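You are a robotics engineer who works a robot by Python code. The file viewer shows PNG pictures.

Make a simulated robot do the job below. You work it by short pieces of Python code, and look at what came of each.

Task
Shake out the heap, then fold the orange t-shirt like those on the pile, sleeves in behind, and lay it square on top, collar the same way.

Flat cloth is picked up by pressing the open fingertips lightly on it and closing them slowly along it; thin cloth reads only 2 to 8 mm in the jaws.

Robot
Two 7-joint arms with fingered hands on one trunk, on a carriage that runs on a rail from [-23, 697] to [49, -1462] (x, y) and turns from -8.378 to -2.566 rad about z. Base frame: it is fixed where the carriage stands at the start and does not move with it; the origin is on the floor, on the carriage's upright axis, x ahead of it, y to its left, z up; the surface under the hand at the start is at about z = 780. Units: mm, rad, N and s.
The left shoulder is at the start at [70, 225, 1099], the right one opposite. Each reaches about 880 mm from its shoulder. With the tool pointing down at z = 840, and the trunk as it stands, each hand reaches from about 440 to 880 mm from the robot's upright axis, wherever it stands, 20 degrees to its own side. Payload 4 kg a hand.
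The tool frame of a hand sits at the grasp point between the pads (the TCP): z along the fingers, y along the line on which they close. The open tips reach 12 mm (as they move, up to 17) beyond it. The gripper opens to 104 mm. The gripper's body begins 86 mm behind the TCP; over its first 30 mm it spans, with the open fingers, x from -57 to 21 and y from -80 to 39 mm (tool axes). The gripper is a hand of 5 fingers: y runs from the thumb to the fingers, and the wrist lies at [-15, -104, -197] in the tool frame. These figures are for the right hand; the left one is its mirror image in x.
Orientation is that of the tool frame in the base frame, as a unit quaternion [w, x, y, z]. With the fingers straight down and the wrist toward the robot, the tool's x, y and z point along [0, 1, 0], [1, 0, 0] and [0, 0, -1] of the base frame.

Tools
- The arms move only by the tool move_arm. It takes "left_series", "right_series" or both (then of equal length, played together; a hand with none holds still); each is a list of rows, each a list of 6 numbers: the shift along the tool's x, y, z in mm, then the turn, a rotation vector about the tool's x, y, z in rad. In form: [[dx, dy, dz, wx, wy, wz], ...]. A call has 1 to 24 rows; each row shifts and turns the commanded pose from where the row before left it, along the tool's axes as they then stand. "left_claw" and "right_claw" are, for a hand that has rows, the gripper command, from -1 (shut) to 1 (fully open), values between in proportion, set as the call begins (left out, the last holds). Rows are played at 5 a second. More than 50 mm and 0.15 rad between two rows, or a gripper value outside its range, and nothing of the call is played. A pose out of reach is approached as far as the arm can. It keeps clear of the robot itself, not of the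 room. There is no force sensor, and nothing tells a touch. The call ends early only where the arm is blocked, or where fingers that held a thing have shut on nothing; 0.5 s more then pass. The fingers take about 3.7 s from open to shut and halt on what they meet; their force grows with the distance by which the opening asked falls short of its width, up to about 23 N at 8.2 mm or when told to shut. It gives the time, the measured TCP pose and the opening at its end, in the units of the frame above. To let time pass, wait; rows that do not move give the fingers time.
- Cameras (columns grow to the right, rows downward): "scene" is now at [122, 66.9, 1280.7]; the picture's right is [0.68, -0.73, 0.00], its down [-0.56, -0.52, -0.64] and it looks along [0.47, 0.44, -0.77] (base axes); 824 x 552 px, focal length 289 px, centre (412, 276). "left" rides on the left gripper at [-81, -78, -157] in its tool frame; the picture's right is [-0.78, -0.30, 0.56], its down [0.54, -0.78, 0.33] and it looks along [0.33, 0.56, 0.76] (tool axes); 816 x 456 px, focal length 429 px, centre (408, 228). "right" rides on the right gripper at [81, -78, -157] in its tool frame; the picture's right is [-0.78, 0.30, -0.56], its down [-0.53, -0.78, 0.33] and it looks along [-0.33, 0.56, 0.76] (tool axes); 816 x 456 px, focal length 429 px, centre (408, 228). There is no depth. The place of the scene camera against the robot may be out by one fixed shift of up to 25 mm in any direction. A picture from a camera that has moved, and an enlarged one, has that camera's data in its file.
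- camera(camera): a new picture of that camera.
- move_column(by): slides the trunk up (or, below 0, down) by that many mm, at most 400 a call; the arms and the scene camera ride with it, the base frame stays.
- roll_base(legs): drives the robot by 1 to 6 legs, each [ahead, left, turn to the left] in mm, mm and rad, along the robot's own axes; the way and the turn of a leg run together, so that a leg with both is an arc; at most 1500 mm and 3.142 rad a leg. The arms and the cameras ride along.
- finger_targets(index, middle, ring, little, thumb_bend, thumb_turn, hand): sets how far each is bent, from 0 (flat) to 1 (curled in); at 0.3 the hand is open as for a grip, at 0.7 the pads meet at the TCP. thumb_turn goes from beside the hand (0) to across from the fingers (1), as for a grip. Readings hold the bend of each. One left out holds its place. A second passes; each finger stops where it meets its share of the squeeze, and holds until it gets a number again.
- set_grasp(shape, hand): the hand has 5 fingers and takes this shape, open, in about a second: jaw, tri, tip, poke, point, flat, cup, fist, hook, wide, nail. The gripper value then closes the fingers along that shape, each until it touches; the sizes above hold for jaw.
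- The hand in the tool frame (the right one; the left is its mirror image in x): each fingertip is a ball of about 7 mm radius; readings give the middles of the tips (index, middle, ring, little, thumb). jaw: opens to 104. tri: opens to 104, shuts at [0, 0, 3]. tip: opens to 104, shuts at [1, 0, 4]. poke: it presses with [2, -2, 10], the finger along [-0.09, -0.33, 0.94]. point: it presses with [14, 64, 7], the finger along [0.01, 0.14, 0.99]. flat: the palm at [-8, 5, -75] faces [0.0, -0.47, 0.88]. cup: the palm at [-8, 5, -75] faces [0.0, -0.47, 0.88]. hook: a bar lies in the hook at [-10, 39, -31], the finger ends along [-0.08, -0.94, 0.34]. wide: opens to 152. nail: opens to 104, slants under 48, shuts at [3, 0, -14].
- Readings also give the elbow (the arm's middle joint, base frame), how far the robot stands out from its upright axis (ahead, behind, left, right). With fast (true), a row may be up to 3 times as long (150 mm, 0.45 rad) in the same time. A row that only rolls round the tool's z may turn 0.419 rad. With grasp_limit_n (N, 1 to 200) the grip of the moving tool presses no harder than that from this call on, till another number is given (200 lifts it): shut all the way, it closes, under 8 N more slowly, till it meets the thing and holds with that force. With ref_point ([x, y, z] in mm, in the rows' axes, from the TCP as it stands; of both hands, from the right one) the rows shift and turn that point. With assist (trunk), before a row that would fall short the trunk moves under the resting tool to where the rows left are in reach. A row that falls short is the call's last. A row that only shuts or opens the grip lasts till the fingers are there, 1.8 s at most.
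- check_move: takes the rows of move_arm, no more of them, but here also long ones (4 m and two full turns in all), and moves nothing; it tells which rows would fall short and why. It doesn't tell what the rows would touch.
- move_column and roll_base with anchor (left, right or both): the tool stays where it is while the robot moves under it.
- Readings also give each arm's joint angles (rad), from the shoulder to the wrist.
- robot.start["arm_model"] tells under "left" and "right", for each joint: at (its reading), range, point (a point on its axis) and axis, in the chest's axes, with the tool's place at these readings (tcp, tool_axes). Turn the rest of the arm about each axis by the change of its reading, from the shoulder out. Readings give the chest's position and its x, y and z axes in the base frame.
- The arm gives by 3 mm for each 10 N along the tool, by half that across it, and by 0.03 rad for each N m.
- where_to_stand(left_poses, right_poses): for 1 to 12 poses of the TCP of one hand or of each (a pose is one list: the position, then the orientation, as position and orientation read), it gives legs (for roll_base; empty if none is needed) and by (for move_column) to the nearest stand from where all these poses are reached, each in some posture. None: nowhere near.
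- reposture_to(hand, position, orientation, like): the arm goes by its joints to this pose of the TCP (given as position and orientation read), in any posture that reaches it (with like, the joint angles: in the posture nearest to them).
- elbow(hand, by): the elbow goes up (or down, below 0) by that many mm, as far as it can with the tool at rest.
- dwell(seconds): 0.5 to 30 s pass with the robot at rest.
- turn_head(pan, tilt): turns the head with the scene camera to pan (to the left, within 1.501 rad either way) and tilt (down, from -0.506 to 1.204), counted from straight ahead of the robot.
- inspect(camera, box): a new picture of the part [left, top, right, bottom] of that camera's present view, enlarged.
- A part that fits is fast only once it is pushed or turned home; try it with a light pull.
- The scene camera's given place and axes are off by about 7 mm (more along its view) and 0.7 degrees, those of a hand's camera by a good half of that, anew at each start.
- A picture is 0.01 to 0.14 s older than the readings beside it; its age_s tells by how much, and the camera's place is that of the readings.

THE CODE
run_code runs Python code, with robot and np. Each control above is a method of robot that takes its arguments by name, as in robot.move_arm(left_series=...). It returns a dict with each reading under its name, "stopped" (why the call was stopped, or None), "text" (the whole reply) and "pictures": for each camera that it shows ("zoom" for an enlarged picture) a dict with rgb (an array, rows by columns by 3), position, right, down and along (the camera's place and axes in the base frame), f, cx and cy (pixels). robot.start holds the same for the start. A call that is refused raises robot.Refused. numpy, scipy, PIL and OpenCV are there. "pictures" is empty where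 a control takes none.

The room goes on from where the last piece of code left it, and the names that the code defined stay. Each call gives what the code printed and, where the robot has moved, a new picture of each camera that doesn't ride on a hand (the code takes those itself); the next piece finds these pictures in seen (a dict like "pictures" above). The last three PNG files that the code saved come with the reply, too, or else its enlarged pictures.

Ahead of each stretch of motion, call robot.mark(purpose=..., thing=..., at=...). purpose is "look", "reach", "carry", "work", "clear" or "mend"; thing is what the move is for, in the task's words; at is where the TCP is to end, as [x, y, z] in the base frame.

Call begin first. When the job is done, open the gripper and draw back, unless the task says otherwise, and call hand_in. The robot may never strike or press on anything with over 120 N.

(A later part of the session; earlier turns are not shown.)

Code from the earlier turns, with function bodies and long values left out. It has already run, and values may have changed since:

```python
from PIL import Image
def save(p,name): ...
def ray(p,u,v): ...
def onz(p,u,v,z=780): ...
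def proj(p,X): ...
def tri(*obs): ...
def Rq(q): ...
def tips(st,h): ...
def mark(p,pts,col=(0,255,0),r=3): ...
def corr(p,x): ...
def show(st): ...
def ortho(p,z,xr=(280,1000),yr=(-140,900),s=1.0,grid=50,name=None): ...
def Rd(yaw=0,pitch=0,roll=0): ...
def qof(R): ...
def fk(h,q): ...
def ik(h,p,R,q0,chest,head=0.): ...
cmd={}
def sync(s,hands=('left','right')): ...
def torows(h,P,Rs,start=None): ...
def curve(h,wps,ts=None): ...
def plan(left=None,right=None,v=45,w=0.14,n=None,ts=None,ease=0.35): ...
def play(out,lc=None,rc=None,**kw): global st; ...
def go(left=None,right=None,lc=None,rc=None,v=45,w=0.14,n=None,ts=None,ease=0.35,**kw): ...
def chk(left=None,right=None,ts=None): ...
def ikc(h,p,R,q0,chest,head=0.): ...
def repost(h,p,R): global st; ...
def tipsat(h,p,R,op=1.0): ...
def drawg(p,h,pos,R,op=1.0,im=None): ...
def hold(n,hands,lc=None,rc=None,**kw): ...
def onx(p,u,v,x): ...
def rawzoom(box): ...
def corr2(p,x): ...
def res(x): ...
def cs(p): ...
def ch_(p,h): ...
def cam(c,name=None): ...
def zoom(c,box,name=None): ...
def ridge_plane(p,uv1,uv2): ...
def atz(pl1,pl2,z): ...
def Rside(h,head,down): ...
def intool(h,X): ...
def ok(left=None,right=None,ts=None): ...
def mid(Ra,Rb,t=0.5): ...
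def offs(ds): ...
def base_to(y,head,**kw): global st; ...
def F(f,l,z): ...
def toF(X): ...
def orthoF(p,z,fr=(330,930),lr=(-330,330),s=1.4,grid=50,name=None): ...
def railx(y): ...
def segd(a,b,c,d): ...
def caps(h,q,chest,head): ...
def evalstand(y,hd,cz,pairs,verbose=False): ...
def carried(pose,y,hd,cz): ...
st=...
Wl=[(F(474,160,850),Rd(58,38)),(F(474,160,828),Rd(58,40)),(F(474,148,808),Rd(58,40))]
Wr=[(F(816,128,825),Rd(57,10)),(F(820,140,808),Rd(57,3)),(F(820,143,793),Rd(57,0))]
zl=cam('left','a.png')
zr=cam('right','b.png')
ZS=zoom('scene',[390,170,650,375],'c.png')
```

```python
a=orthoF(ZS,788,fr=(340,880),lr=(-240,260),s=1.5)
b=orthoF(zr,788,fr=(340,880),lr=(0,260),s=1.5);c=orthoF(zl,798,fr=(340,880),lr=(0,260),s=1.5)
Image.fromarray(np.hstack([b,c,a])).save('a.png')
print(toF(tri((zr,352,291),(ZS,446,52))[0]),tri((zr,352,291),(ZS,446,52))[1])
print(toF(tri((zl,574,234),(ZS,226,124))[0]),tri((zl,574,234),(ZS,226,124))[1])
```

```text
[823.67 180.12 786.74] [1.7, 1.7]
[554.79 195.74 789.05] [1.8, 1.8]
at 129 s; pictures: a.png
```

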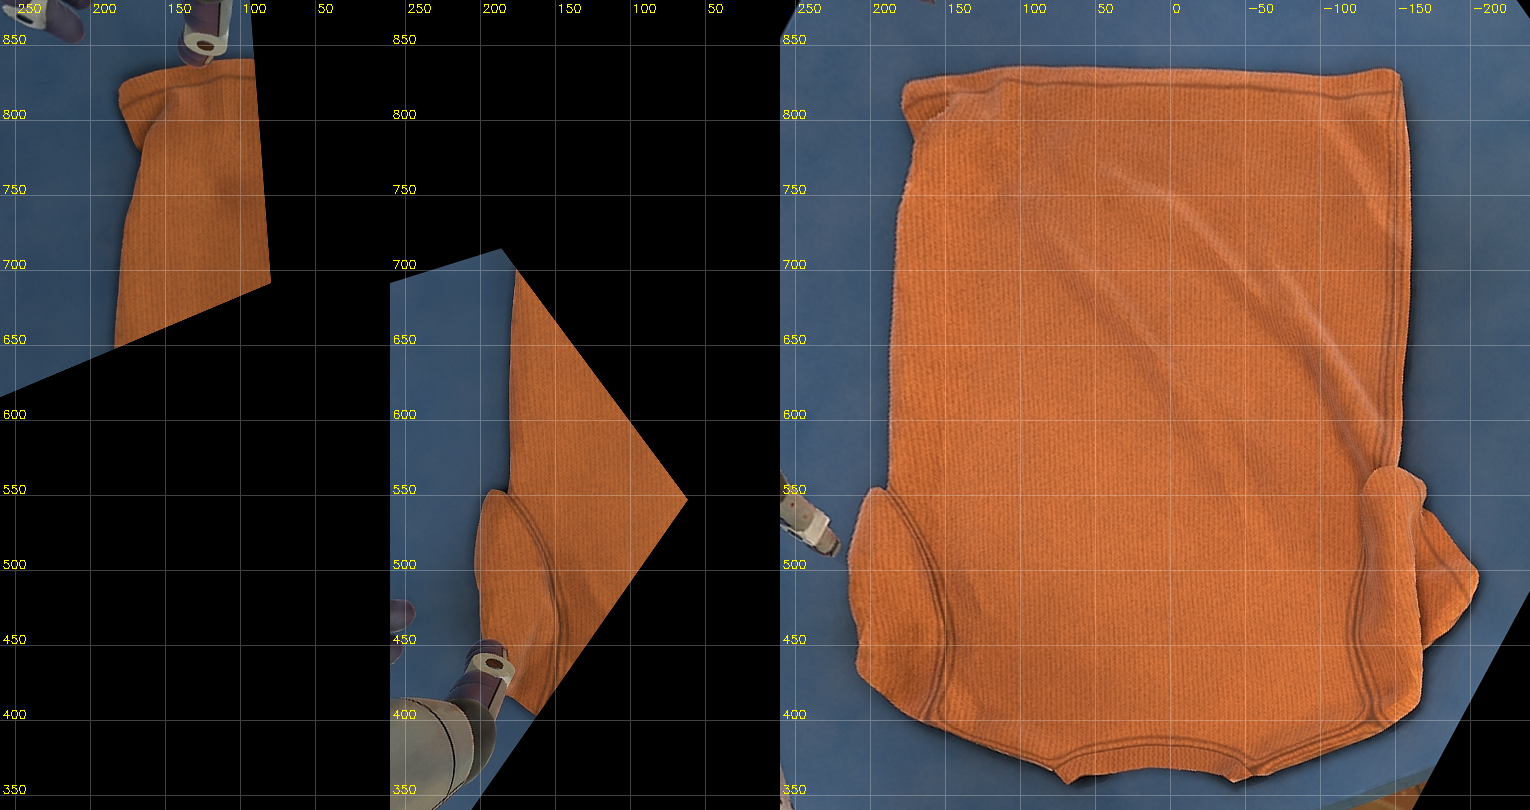

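```python
GL=(F(485,201,794),Rd(58));GR=(F(811,173,793),Rd(60,0))
if ok(left=[GL],right=[GR]):
    robot.mark(purpose='reach',thing='the left sleeve and hem corner of the orange t-shirt',at=list(GL[0]))
    go(left=[(GL[0]+[0,0,30],GL[1]),GL],right=[(GR[0]+[0,0,30],GR[1]),GR],lc=-0.38,rc=-0.38,v=22,ease=0.6)
    zl=zoom('left',[300,170,620,456],'a.png');zr=zoom('right',[230,170,550,456],'b.png')
```

```text
right hand would fall short: row 1 (row 1: the arm is stretched; short by 24.0 mm and 0.017 rad; the last pose is in reach with the trunk moved by -100.0 mm; with assist the robot looks for a place from which the rows are in reach)
left fingertips at the last pose, as now bent (base frame): [[527.0, 439.0, 790.0], [513.0, 448.0, 790.0], [499.0, 457.0, 794.0], [487.0, 467.0, 806.0], [499.0, 405.0, 791.0]]
right fingertips at the last pose, as now bent (base frame): [[820.0, 322.0, 789.0], [835.0, 313.0, 789.0], [850.0, 305.0, 792.0], [864.0, 300.0, 805.0], [797.0, 270.0, 790.0]]
at 129 s; pictures: scene
```

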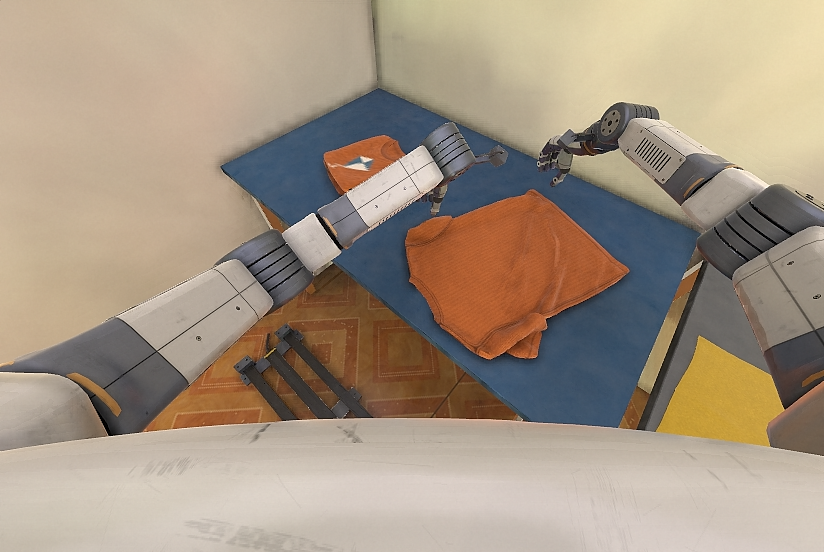

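```python
GR=(F(811,173,793),Rd(52,0))
q,e=ikc('right',GR[0],GR[1],np.array(st['right_joint angles']),np.array(st['chest position'])-[0,0,60],st['robot x, y, heading'][2]);print(q,e)
up=np.array([0,0,72.])
if ok(left=[(GL[0]+up,GL[1])],right=[(GR[0]+up,GR[1])]) and e<1:
    robot.mark(purpose='reach',thing='the left sleeve and hem corner of the orange t-shirt',at=list(GL[0]))
    go(left=[(GL[0]+up,GL[1])],right=[(GR[0]+up,GR[1])],lc=-0.38,rc=-0.38,v=20)
    st=robot.move_column(by=-55);sync(st)
    go(left=[GL],right=[GR],v=10)
    zl=zoom('left',[300,170,620,456],'a.png');zr=zoom('right',[230,170,550,456],'b.png')
```

```text
[ 1.18  0.41 -0.83  0.46  1.07 -0.85 -0.28] 0.06989703930427782
left [509.8, 423.4, 866.2] err [-1.18 -0.48  0.2 ] ang 0.006 grip 32.1 rows 2 chest z 1199.6 t 130.0
right [811.3, 294.3, 865.5] err [-0.07  0.14  0.5 ] ang 0.003 grip 31.6 rows 2 chest z 1199.6 t 130.0
left [510.9, 423.4, 796.4] err [-0.08 -0.48  2.4 ] ang 0.006 grip 32.5 rows 2 chest z 1144.9 t 133.0
right [811.8, 293.8, 793.6] err [ 0.43 -0.36  0.6 ] ang 0.005 grip 30.8 rows 2 chest z 1144.9 t 133.0
at 133 s; pictures: scene, a.png, b.png
```

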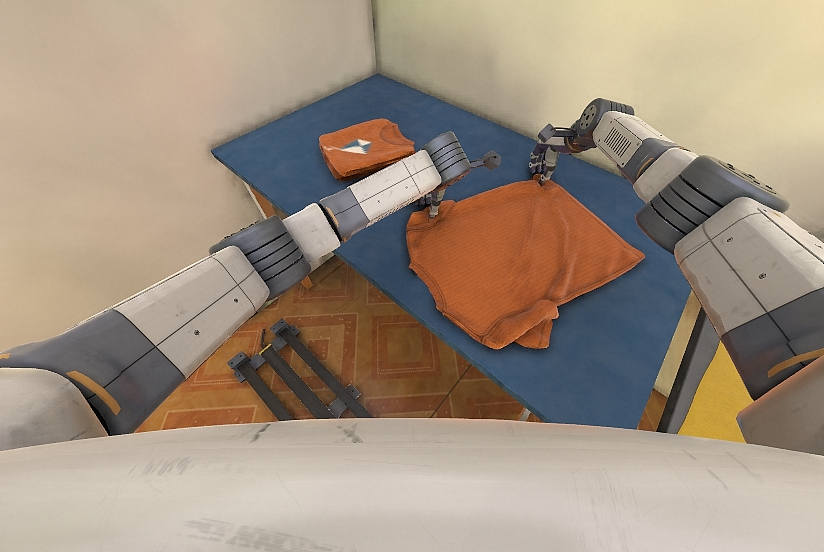

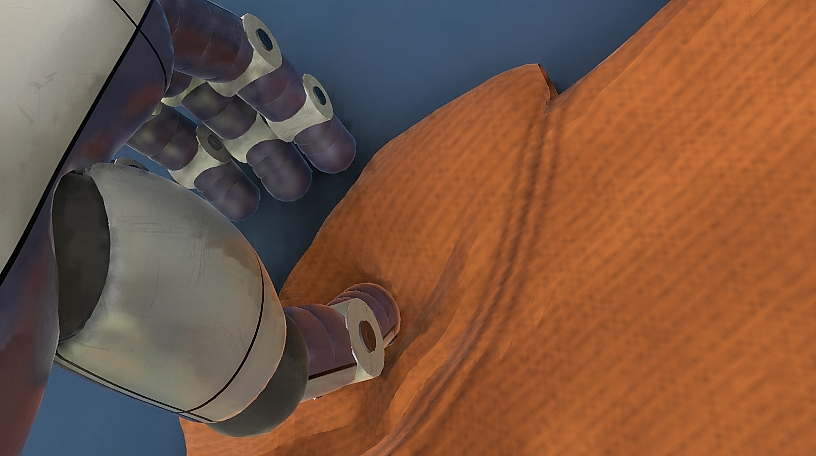

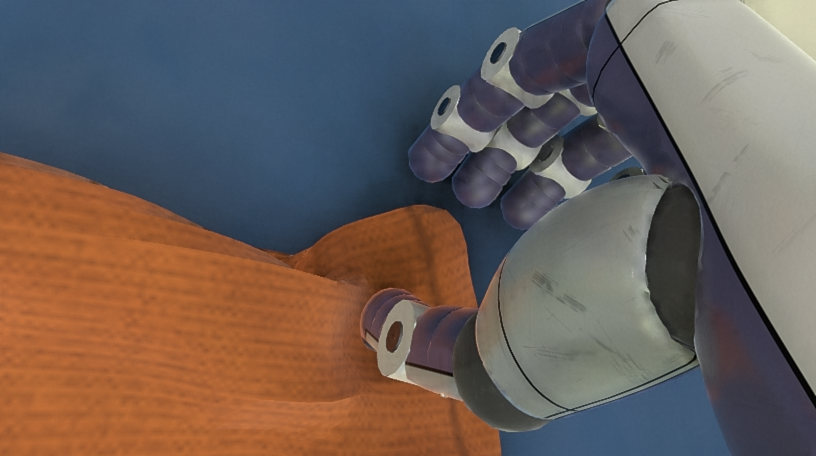

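```python
robot.mark(purpose='work',thing='fold the left side and sleeve of the orange t-shirt onto its back',at=list(F(485,34,815)))
def pinch(spec,n=7):
    "spec: hand -> (shift along tool y, dz)"
    a={h:[(cmd[h][0]+cmd[h][1][:,1]*s+[0,0,dz],None)] for h,(s,dz) in spec.items()}
    kw=dict(lc=-1 if 'left' in spec else None,rc=-1 if 'right' in spec else None)
    go(**a,n=n,ease=0,**kw);hold(1,list(spec),**kw)
    for h in spec: print(st[h+'_fingertips'])
pinch({'left':(-13,0),'right':(-11,-1)})
zl=zoom('left',[300,170,620,456],'a.png');zr=zoom('right',[230,170,550,456],'b.png')
```

```text
left [504.1, 412.7, 796.8] err [ 0.01 -0.16  2.8 ] ang 0.008 grip 0.0 rows 7 chest z 1144.9 t 135.0
right [805.2, 285.3, 793.4] err [ 0.61 -0.19  1.4 ] ang 0.006 grip 0.0 rows 7 chest z 1144.9 t 135.0
left [504.3, 412.3, 796.4] err [ 0.21 -0.56  2.4 ] ang 0.008 grip 0.0 rows 1 chest z 1144.9 t 135.4
right [805.3, 285.1, 793.0] err [ 0.71 -0.39  1.  ] ang 0.006 grip 0.0 rows 1 chest z 1144.9 t 135.4
[[-7.2, 5.2, 4.7], [13.5, 2.2, 3.5], [27.0, -0.5, 0.2], [43.0, 1.2, -11.6], [1.0, -6.7, 3.0]]
[[7.0, 4.5, 4.6], [-11.5, 3.7, 3.7], [-27.9, -0.3, 0.0], [-41.9, 1.0, -11.9], [-0.1, -6.5, 2.9]]
at 136 s; pictures: scene, a.png, b.png
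```

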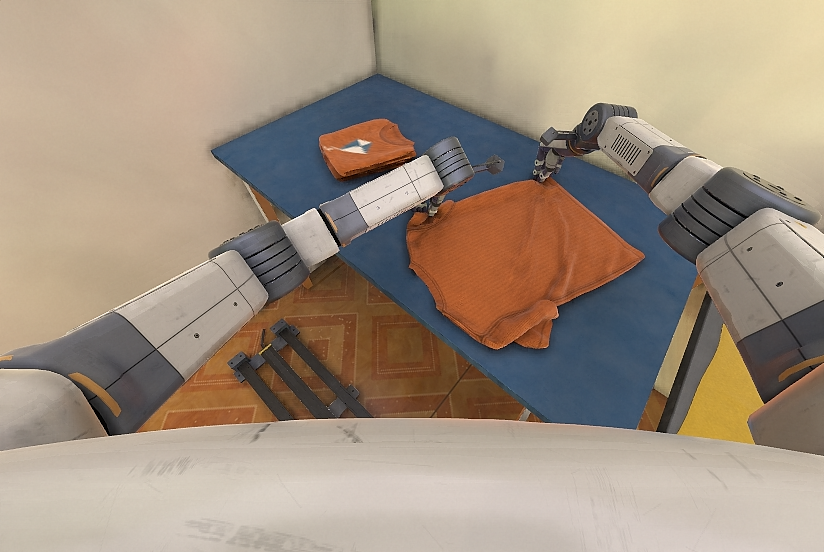

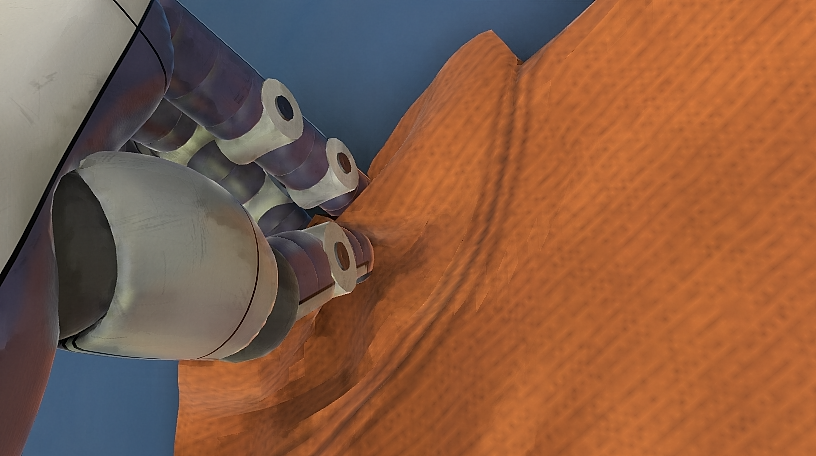

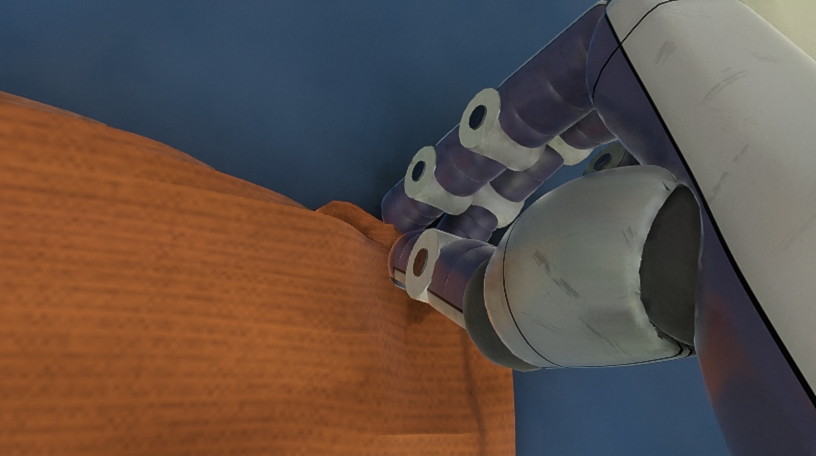

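```python
Wl=[(F(483,175,830),Rd(58,8)),(F(483,120,862),Rd(58,18))]
Wr=[(F(809,153,820),Rd(55,8)),(F(813,112,842),Rd(58,18))]
go(left=Wl,right=Wr,ts=[.45,1],v=22)
zl=cam('left','a.png');zr=cam('right','b.png');ZS=zoom('scene',[390,150,660,365],'c.png')
```

```text
left [483.1, 347.4, 861.7] err [-0.35 -0.28 -0.3 ] ang 0.008 grip 0.0 rows 7 chest z 1145.0 t 138.6
right [794.3, 235.1, 841.5] err [ 0.34 -0.56 -0.5 ] ang 0.007 grip 0.0 rows 7 chest z 1145.0 t 138.6
at 139 s; pictures: scene, a.png, b.png, c.png
```

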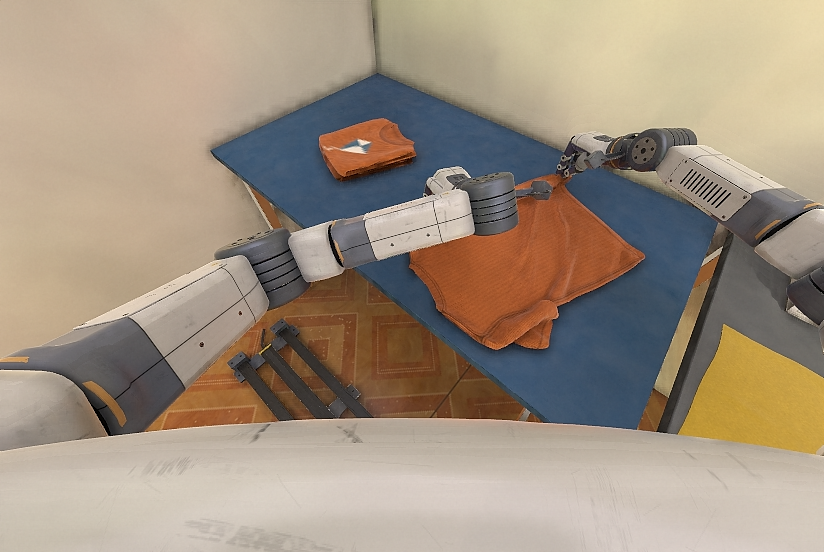

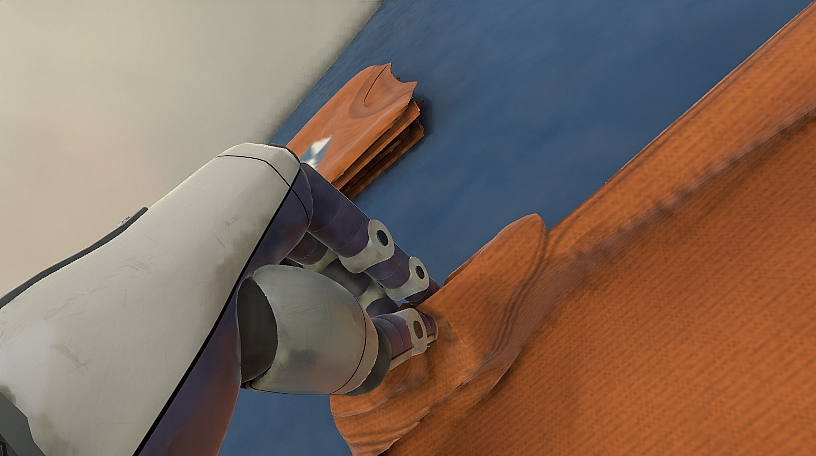

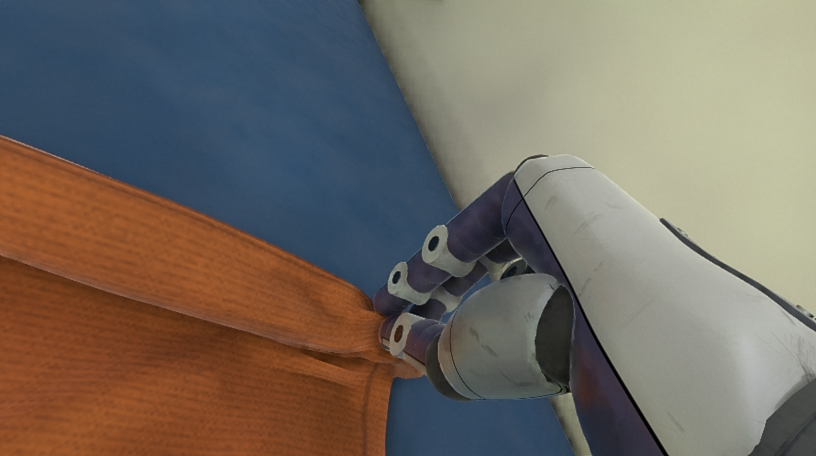

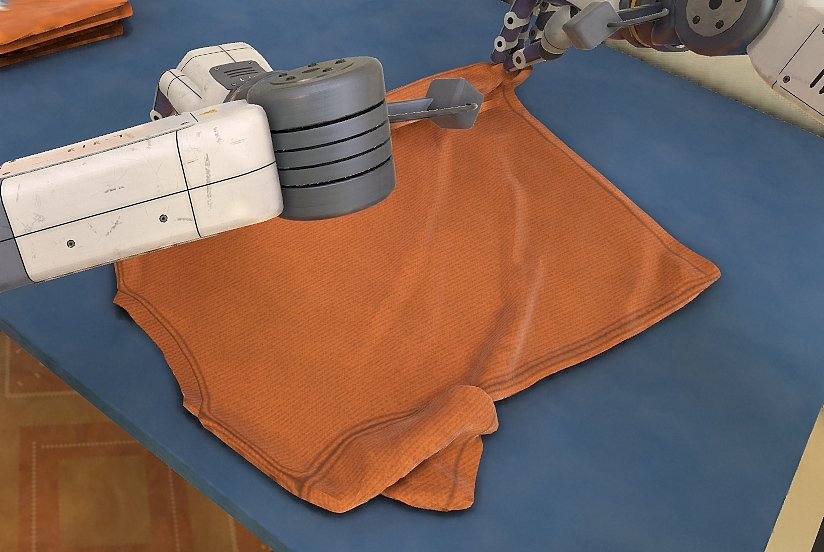

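```python
Wl=[(F(483,65,850),Rd(56,24)),(F(483,34,820),Rd(55,28))]
Wr=[(F(816,74,834),Rd(60,26)),(F(818,52,812),Rd(60,32))]
if ok(left=Wl,right=Wr,ts=[.55,1]):
    go(left=Wl,right=Wr,ts=[.55,1],v=20)
    zl=cam('left','a.png');zr=cam('right','b.png');ZS=zoom('scene',[390,150,660,365],'c.png')
```

```text
left [456.3, 265.6, 819.2] err [ 0.06 -0.5  -0.8 ] ang 0.005 grip 0.0 rows 7 chest z 1145.4 t 140.6
right [779.7, 177.5, 811.4] err [-0.01  0.34 -0.6 ] ang 0.007 grip 0.0 rows 7 chest z 1145.4 t 140.6
at 141 s; pictures: scene, a.png, b.png, c.png
```

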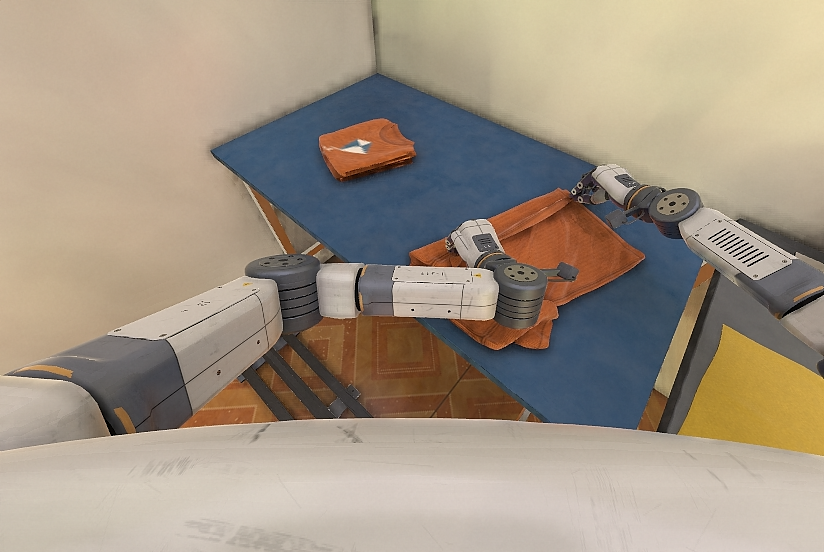

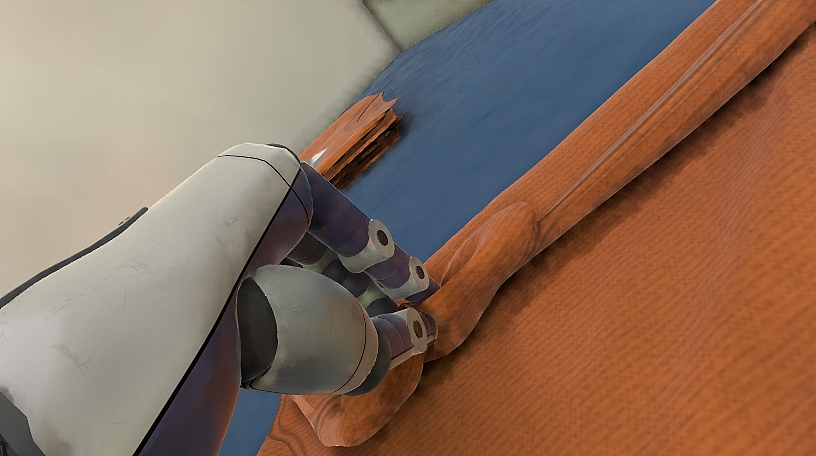

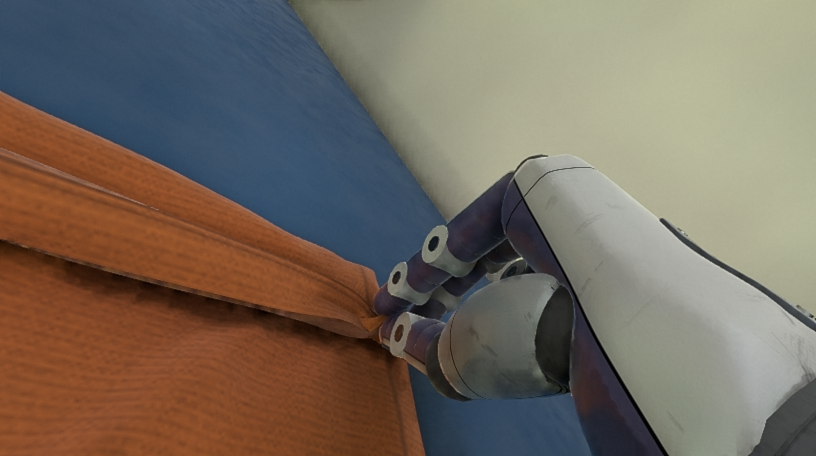

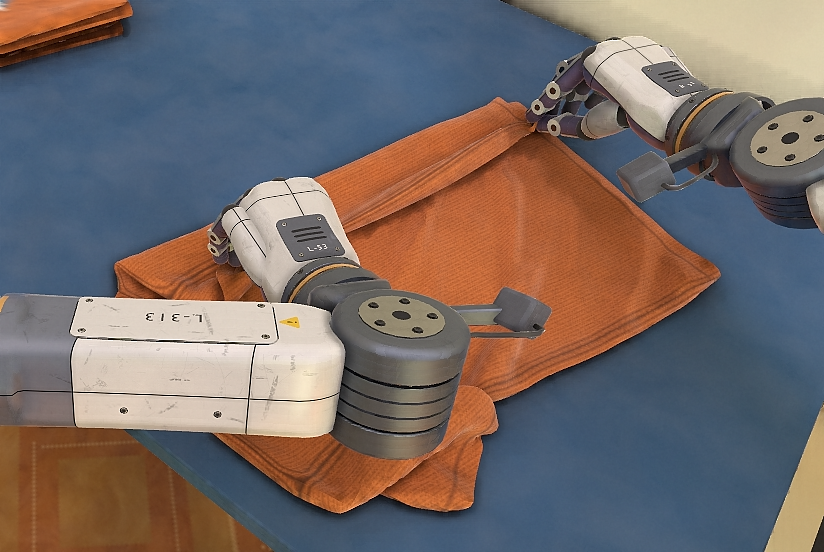

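```python
a=orthoF(ZS,794,fr=(340,880),lr=(-240,200),s=1.5)
b=orthoF(zr,794,fr=(340,880),lr=(-50,200),s=1.5);c=orthoF(zl,794,fr=(340,880),lr=(-50,200),s=1.5)
Image.fromarray(np.hstack([b,c,a])).save('a.png')
```

```text
at 141 s; pictures: a.png
```

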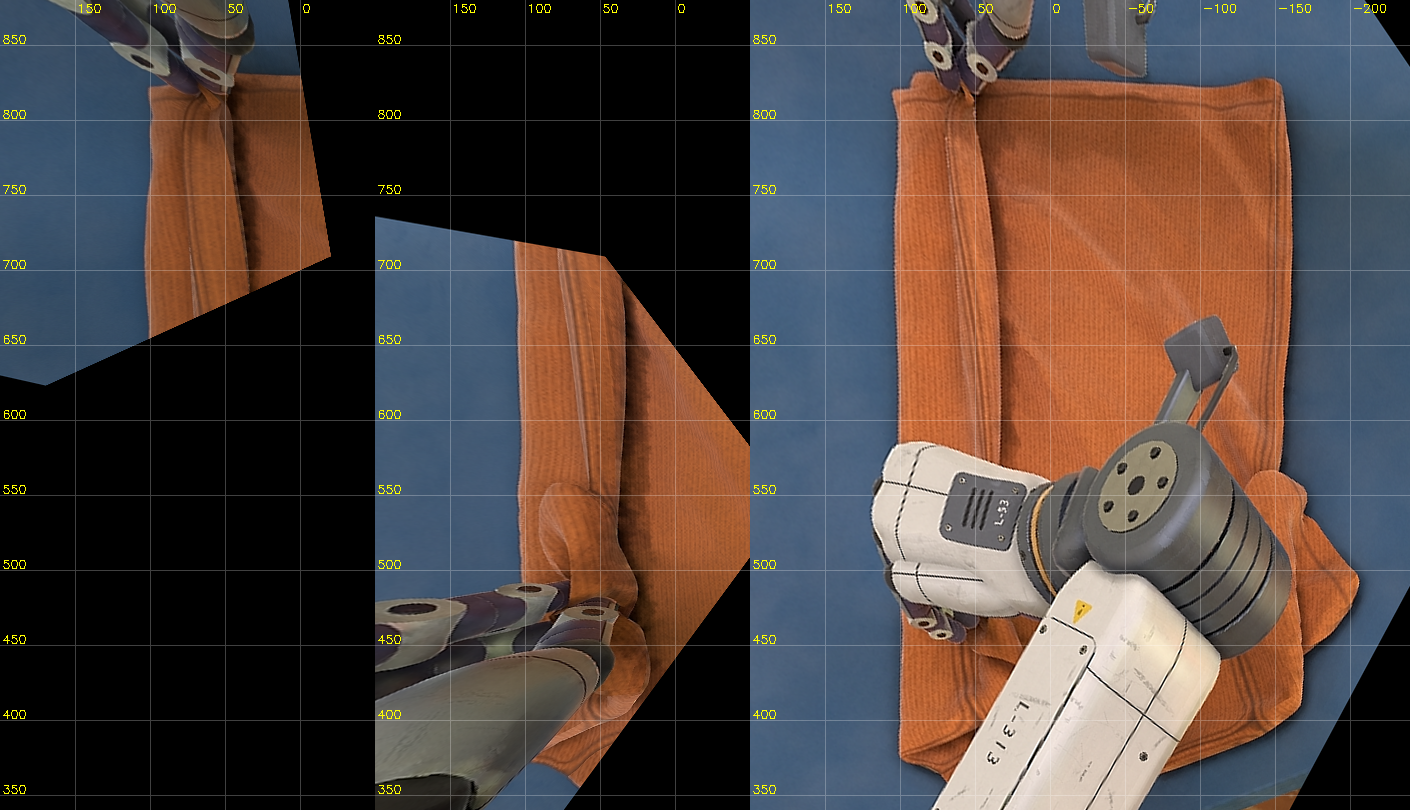

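```python
go(left=[(F(483,48,817),Rd(55,28))],right=[(F(818,60,809),Rd(60,32))],n=3)
robot.mark(purpose='clear',thing='the folded left side of the orange t-shirt',at=list(F(490,30,890)))
go(left=[(cmd['left'][0]+[0,0,4],None)],right=[(cmd['right'][0]+[0,0,4],None)],n=4,lc=-0.6,rc=-0.6)
hold(1,['left','right'],lc=-0.6,rc=-0.6)
Wl=[(F(481,30,842),Rd(55,24)),(F(490,35,895),Rd(55,0))]
Wr=[(F(820,38,832),Rd(60,28)),(F(820,-10,880),Rd(60,15))]
go(left=Wl,right=Wr,ts=[.4,1],v=25)
zl=cam('left','a.png');zr=cam('right','b.png');ZS=zoom('scene',[390,150,660,365],'c.png')
```

```text
left [460.5, 279.1, 816.6] err [-0.17 -0.28 -0.4 ] ang 0.005 grip 0.0 rows 3 chest z 1145.4 t 141.6
right [782.3, 184.4, 808.7] err [ 0.05 -0.35 -0.3 ] ang 0.010 grip 0.0 rows 3 chest z 1145.4 t 141.6
left [460.6, 279.0, 821.0] err [-0.07 -0.38  0.  ] ang 0.005 grip 20.4 rows 4 chest z 1144.4 t 143.5
right [782.1, 184.9, 812.9] err [-0.15  0.15 -0.1 ] ang 0.007 grip 22.3 rows 4 chest z 1144.4 t 143.5
left [460.5, 279.0, 821.1] err [-0.17 -0.38  0.1 ] ang 0.005 grip 20.4 rows 1 chest z 1144.4 t 143.8
right [782.0, 184.9, 813.0] err [-0.25  0.15  0.  ] ang 0.007 grip 22.3 rows 1 chest z 1144.4 t 143.8
left [463.4, 264.5, 895.0] err [ 0.21 -0.33  0.  ] ang 0.004 grip 20.4 rows 7 chest z 1144.3 t 145.7
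right [761.6, 117.4, 880.2] err [-0.39 -0.31  0.2 ] ang 0.007 grip 22.3 rows 7 chest z 1144.3 t 145.7
at 146 s; pictures: scene, a.png, b.png, c.png
```

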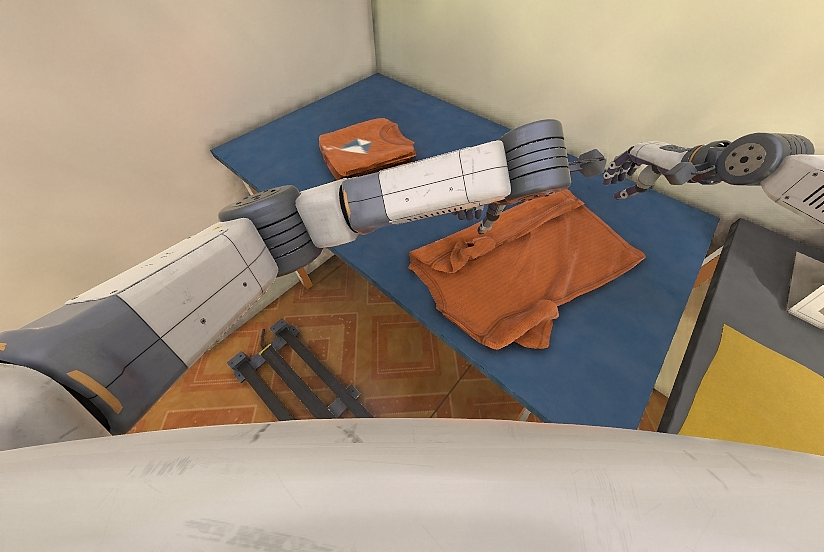

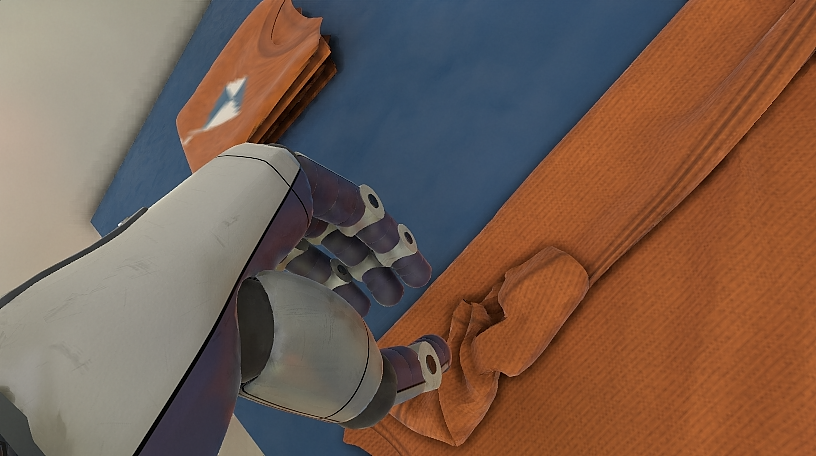

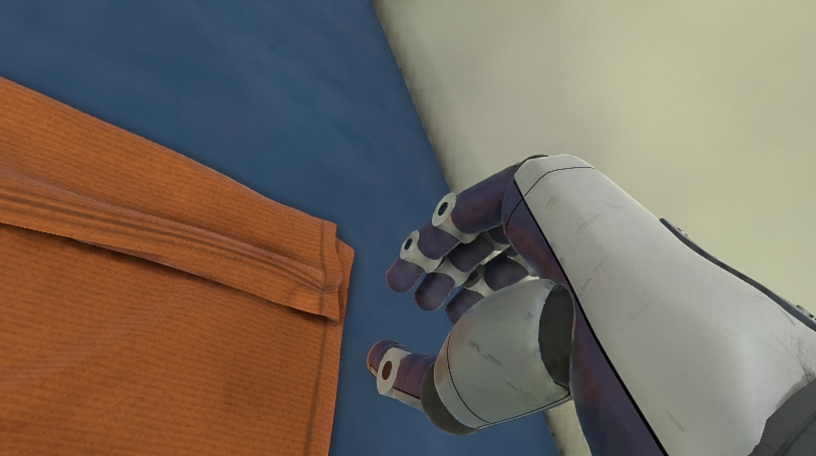

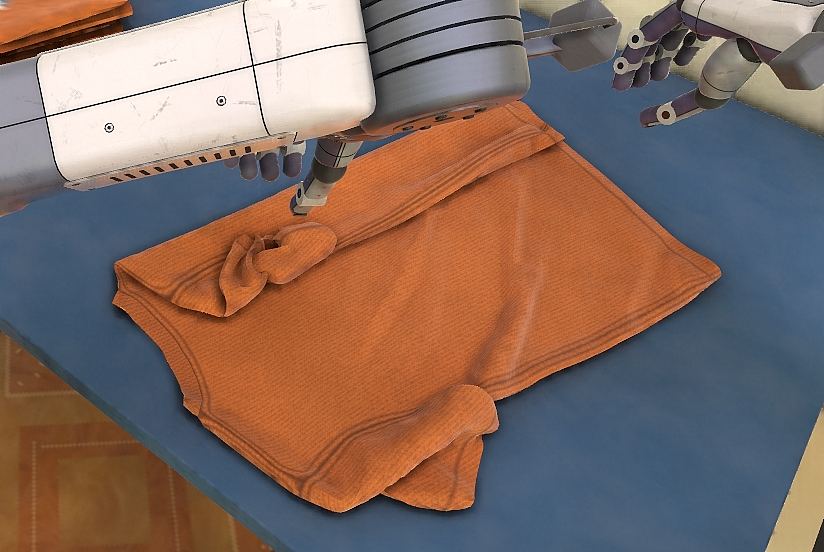

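```python
zl2=zoom('left',[370,220,620,456],'a.png');zs2=zoom('scene',[425,210,520,290],'b.png')
a=orthoF(zs2,803,fr=(370,600),lr=(-30,130),s=3.5,grid=25);b=orthoF(zl2,803,fr=(370,600),lr=(-30,130),s=3.5,grid=25)
Image.fromarray(np.hstack([b,a])).save('c.png')
```

```text
at 146 s; pictures: a.png, b.png, c.png
```

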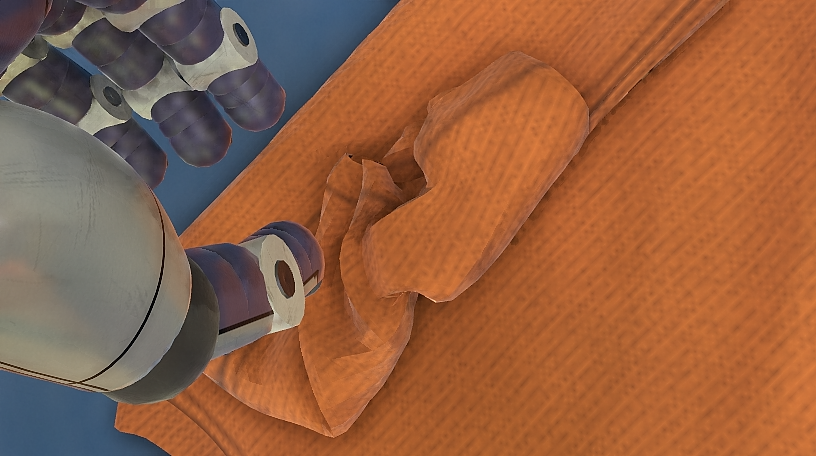

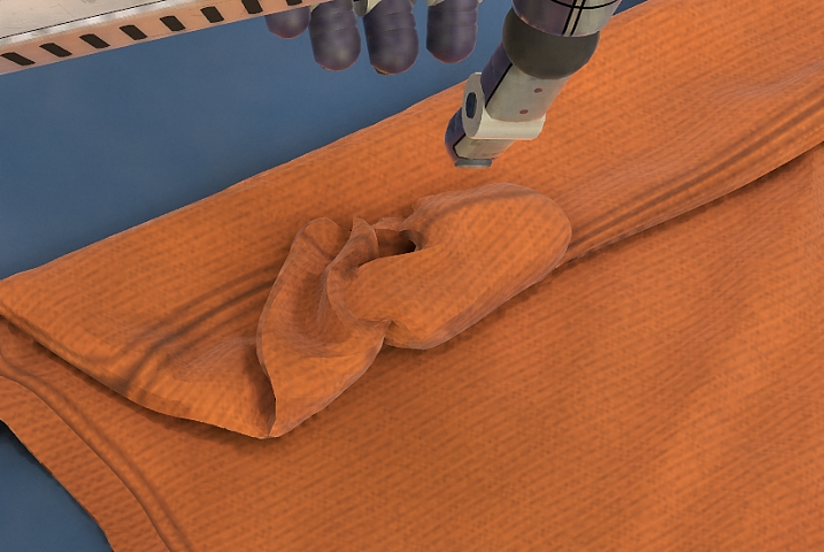

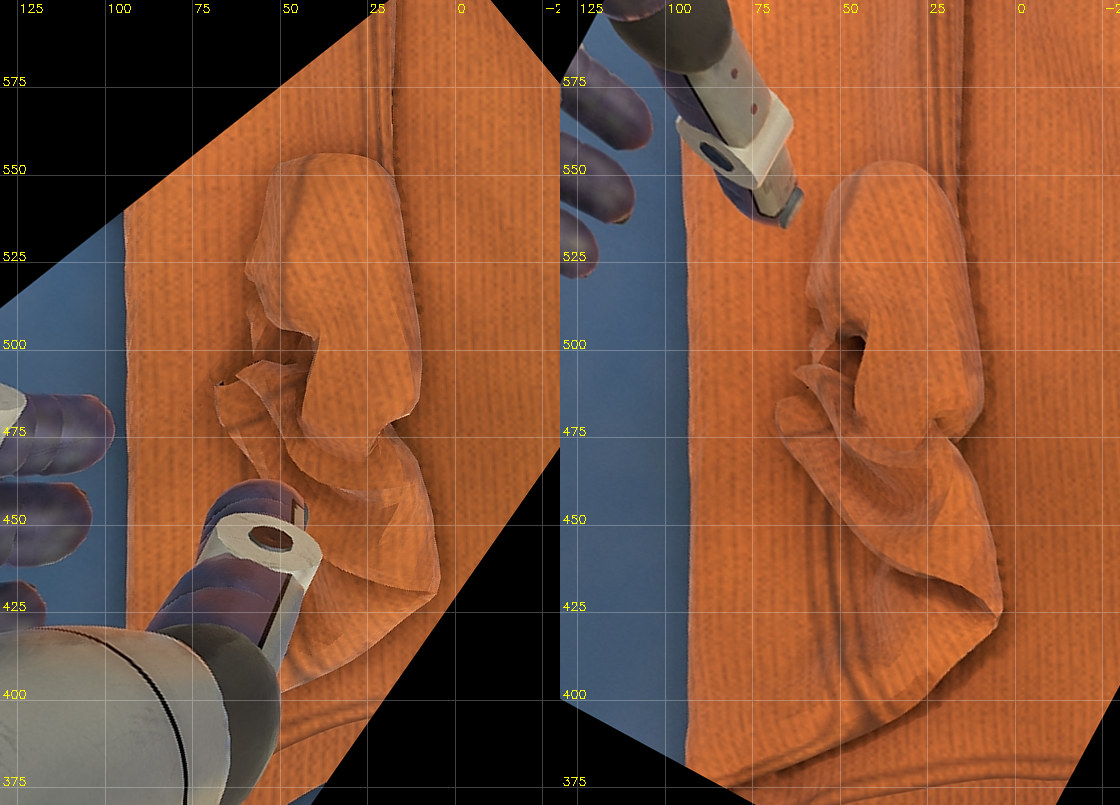

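```python
for nm,a,b in [('tip',(347,156),(322,218)),('pleat',(364,161),(356,216)),('near corner',(333,436),(270,437)),('notch',(414,294),(385,322)),('hole',(427,190),(415,249)),('armpit seam',(592,125),(568,255)),('collar',(118,430),(-1,-1))][:-1]:
    X,e=tri((zl2,*a),(zs2,*b));print(nm,toF(X),e)
X,e=tri((zr,340,321),(ZS,564,139));print('hem corner',toF(X),e)
X,e=tri((zl,344,440),(ZS,113,302));print('collar corner',toF(X),e)
```

```text
tip [488.02  71.71 796.37] [0.5, 0.5]
pleat [493.18  61.87 804.61] [0.6, 0.6]
near corner [427.11   8.05 795.86] [0.2, 0.2]
notch [477.7   21.14 804.05] [2.0, 2.0]
hole [502.19  40.82 804.35] [1.6, 1.6]
armpit seam [551.19  22.55 793.71] [1.0, 1.0]
hem corner [837.13  31.58 789.  ] [0.3, 0.3]
collar corner [354.88  64.02 794.16] [0.5, 0.5]
at 146 s; pictures: none, as the robot has not moved
```

```python
GL=(F(479,68,802),Rd(62))
Wf=[(F(479,50,835),Rd(58,5)),(F(480,5,850),Rd(52,12)),(F(483,-42,812),Rd(48,18))]
if ok(left=[GL]+Wf):
    robot.mark(purpose='reach',thing='the tip of the left sleeve',at=list(GL[0]))
    go(left=[(GL[0]+[0,0,30],GL[1]),GL],lc=-0.48,v=22,ease=0.6)
    zl=zoom('left',[300,170,620,456],'a.png')
    pinch({'left':(-4,0)},n=5)
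    zl=zoom('left',[300,170,620,456],'b.png')
```

```text
left [463.4, 299.6, 801.7] err [ 0.2  -0.02 -0.3 ] ang 0.005 grip 24.8 rows 8 chest z 1145.9 t 147.7
left [461.7, 296.3, 801.4] err [ 0.38  0.21 -0.6 ] ang 0.005 grip 0.0 rows 5 chest z 1145.9 t 150.1
left [461.6, 296.0, 801.7] err [ 0.28 -0.09 -0.3 ] ang 0.005 grip 0.0 rows 1 chest z 1145.9 t 150.4
[[-7.4, 3.5, 4.7], [8.0, 1.1, 5.4], [28.3, 0.3, 0.0], [43.3, 1.8, -12.1], [1.4, 0.4, 2.9]]
at 150 s; pictures: scene, a.png, b.png
```

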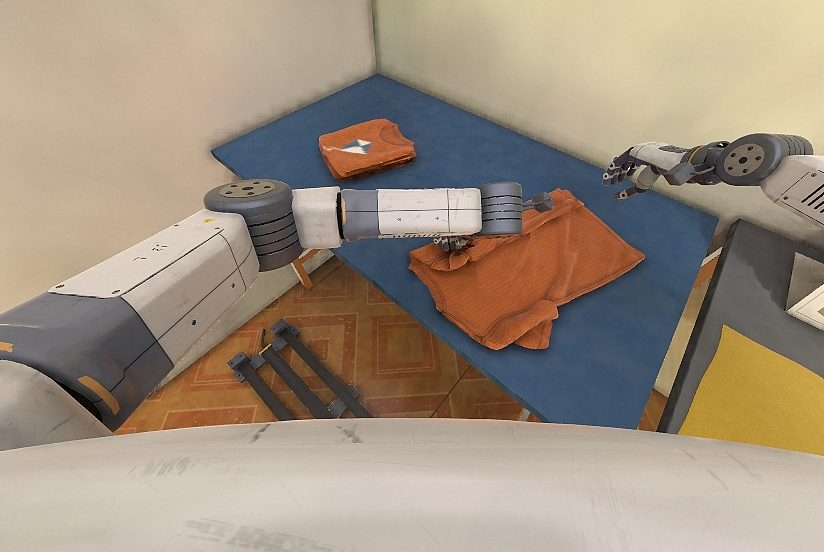

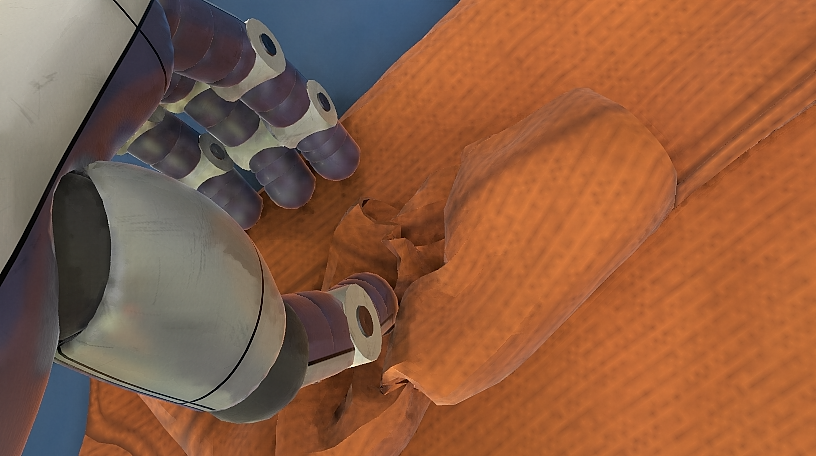

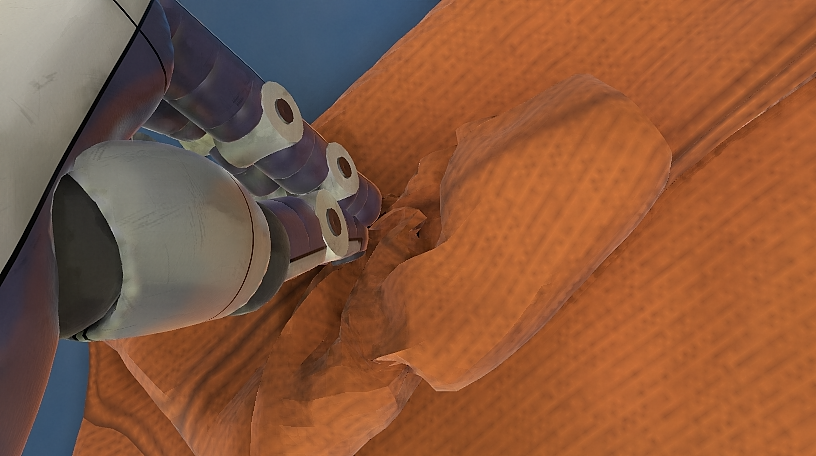

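```python
robot.mark(purpose='mend',thing='the tip of the left sleeve',at=list(F(481,64,796)))
go(left=[(F(480,64,810),Rd(62))],n=3,lc=-0.48)
hold(1,['left'],lc=-0.48)
zl=zoom('left',[300,170,620,456],'a.png')
```

```text
left [463.1, 295.9, 809.9] err [ 0.22  0.39 -0.1 ] ang 0.005 grip 26.5 rows 3 chest z 1145.9 t 151.5
left [463.2, 295.8, 810.0] err [0.32 0.29 0.  ] ang 0.005 grip 27.2 rows 1 chest z 1145.9 t 151.8
at 152 s; pictures: scene, a.png
```

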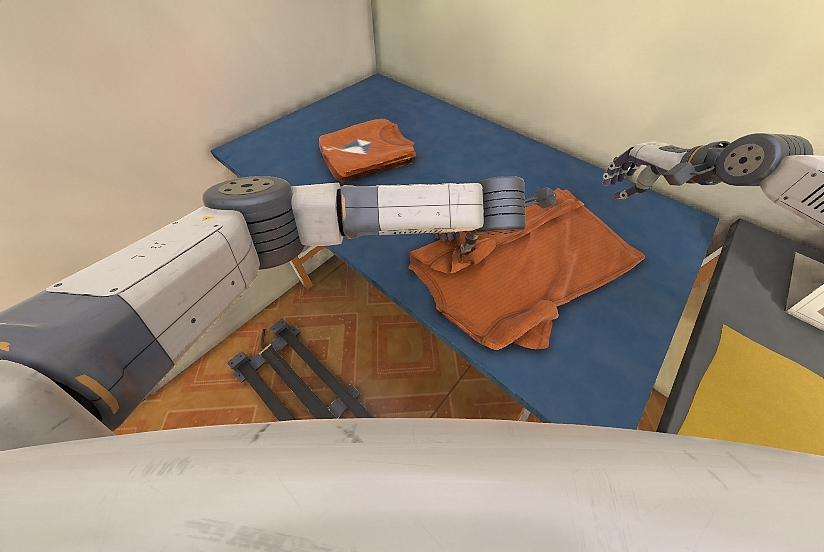

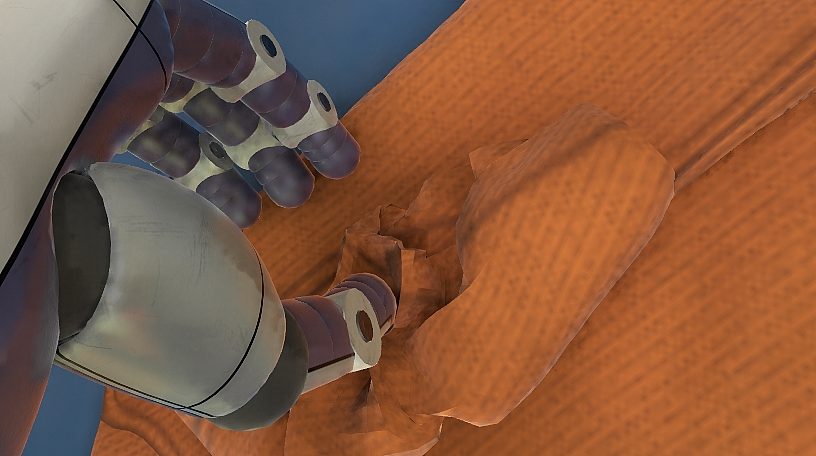

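```python
print(toF(onz(zl,380,208,797)),toF(onz(zl,347,230,799)))
go(left=[(F(479,61,795.5),Rd(62))],n=3,lc=-0.52)
zl=zoom('left',[300,170,620,456],'a.png')
pinch({'left':(0,0)},n=5)
zl=zoom('left',[300,170,620,456],'b.png')
```

```text
[489.72  65.27 797.  ] [478.23  65.62 799.  ]
left [461.2, 292.7, 796.8] err [ 0.21 -0.28  1.3 ] ang 0.004 grip 24.5 rows 3 chest z 1146.0 t 153.1
left [461.6, 291.8, 797.0] err [ 0.61 -1.18  1.5 ] ang 0.005 grip 0.0 rows 5 chest z 1145.9 t 155.7
left [461.6, 291.8, 797.0] err [ 0.61 -1.18  1.5 ] ang 0.005 grip 0.0 rows 1 chest z 1145.9 t 156.0
[[-6.5, 3.7, 3.8], [11.4, 3.0, 3.0], [28.0, -0.2, 1.5], [43.2, 2.2, -12.2], [1.5, -7.4, 3.0]]
at 156 s; pictures: scene, a.png, b.png
```

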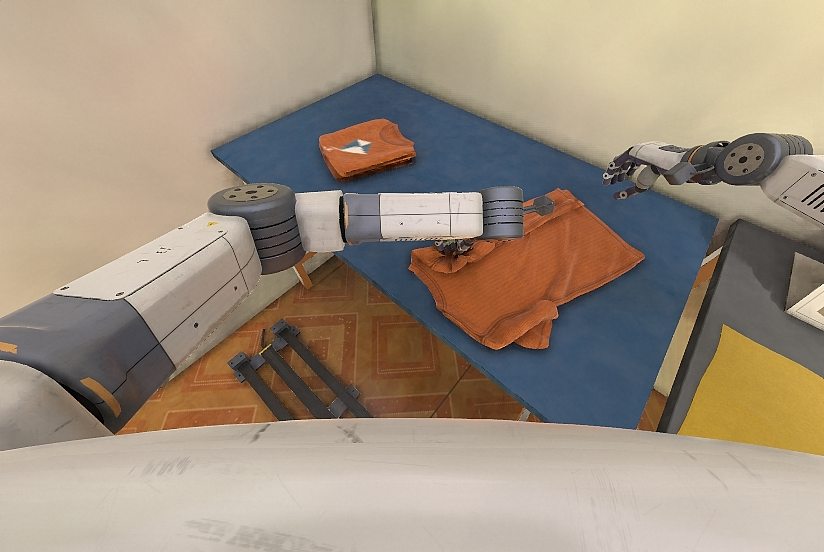

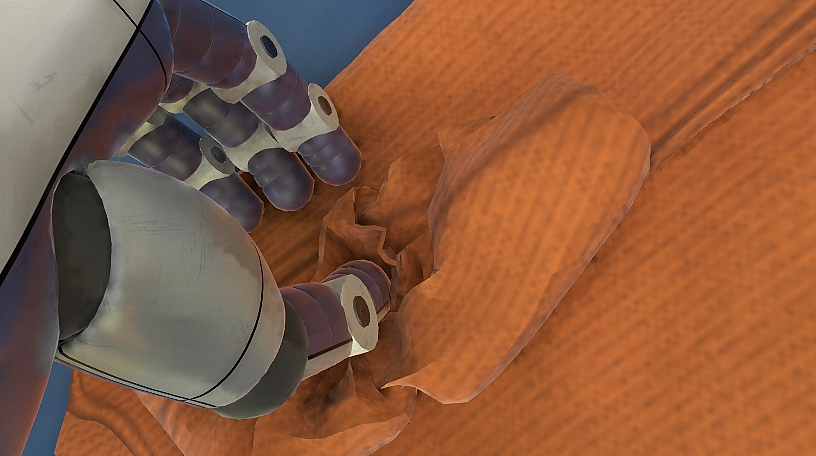

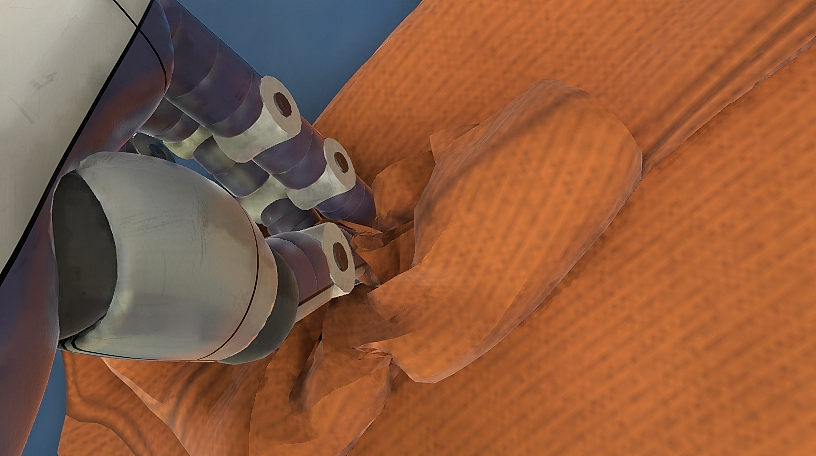

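```python
robot.mark(purpose='work',thing='draw the left sleeve out flat on the back',at=list(F(483,-40,812)))
go(left=[(F(479,57,815),Rd(61,2)),(F(479,45,835),Rd(58,5))],v=15)
zl=cam('left','a.png');ZS=zoom('scene',[390,190,560,320],'c.png')
```

```text
left [455.7, 277.7, 835.0] err [-0.22 -0.1   0.  ] ang 0.008 grip 0.0 rows 4 chest z 1144.7 t 157.3
at 157 s; pictures: scene, a.png, c.png
```

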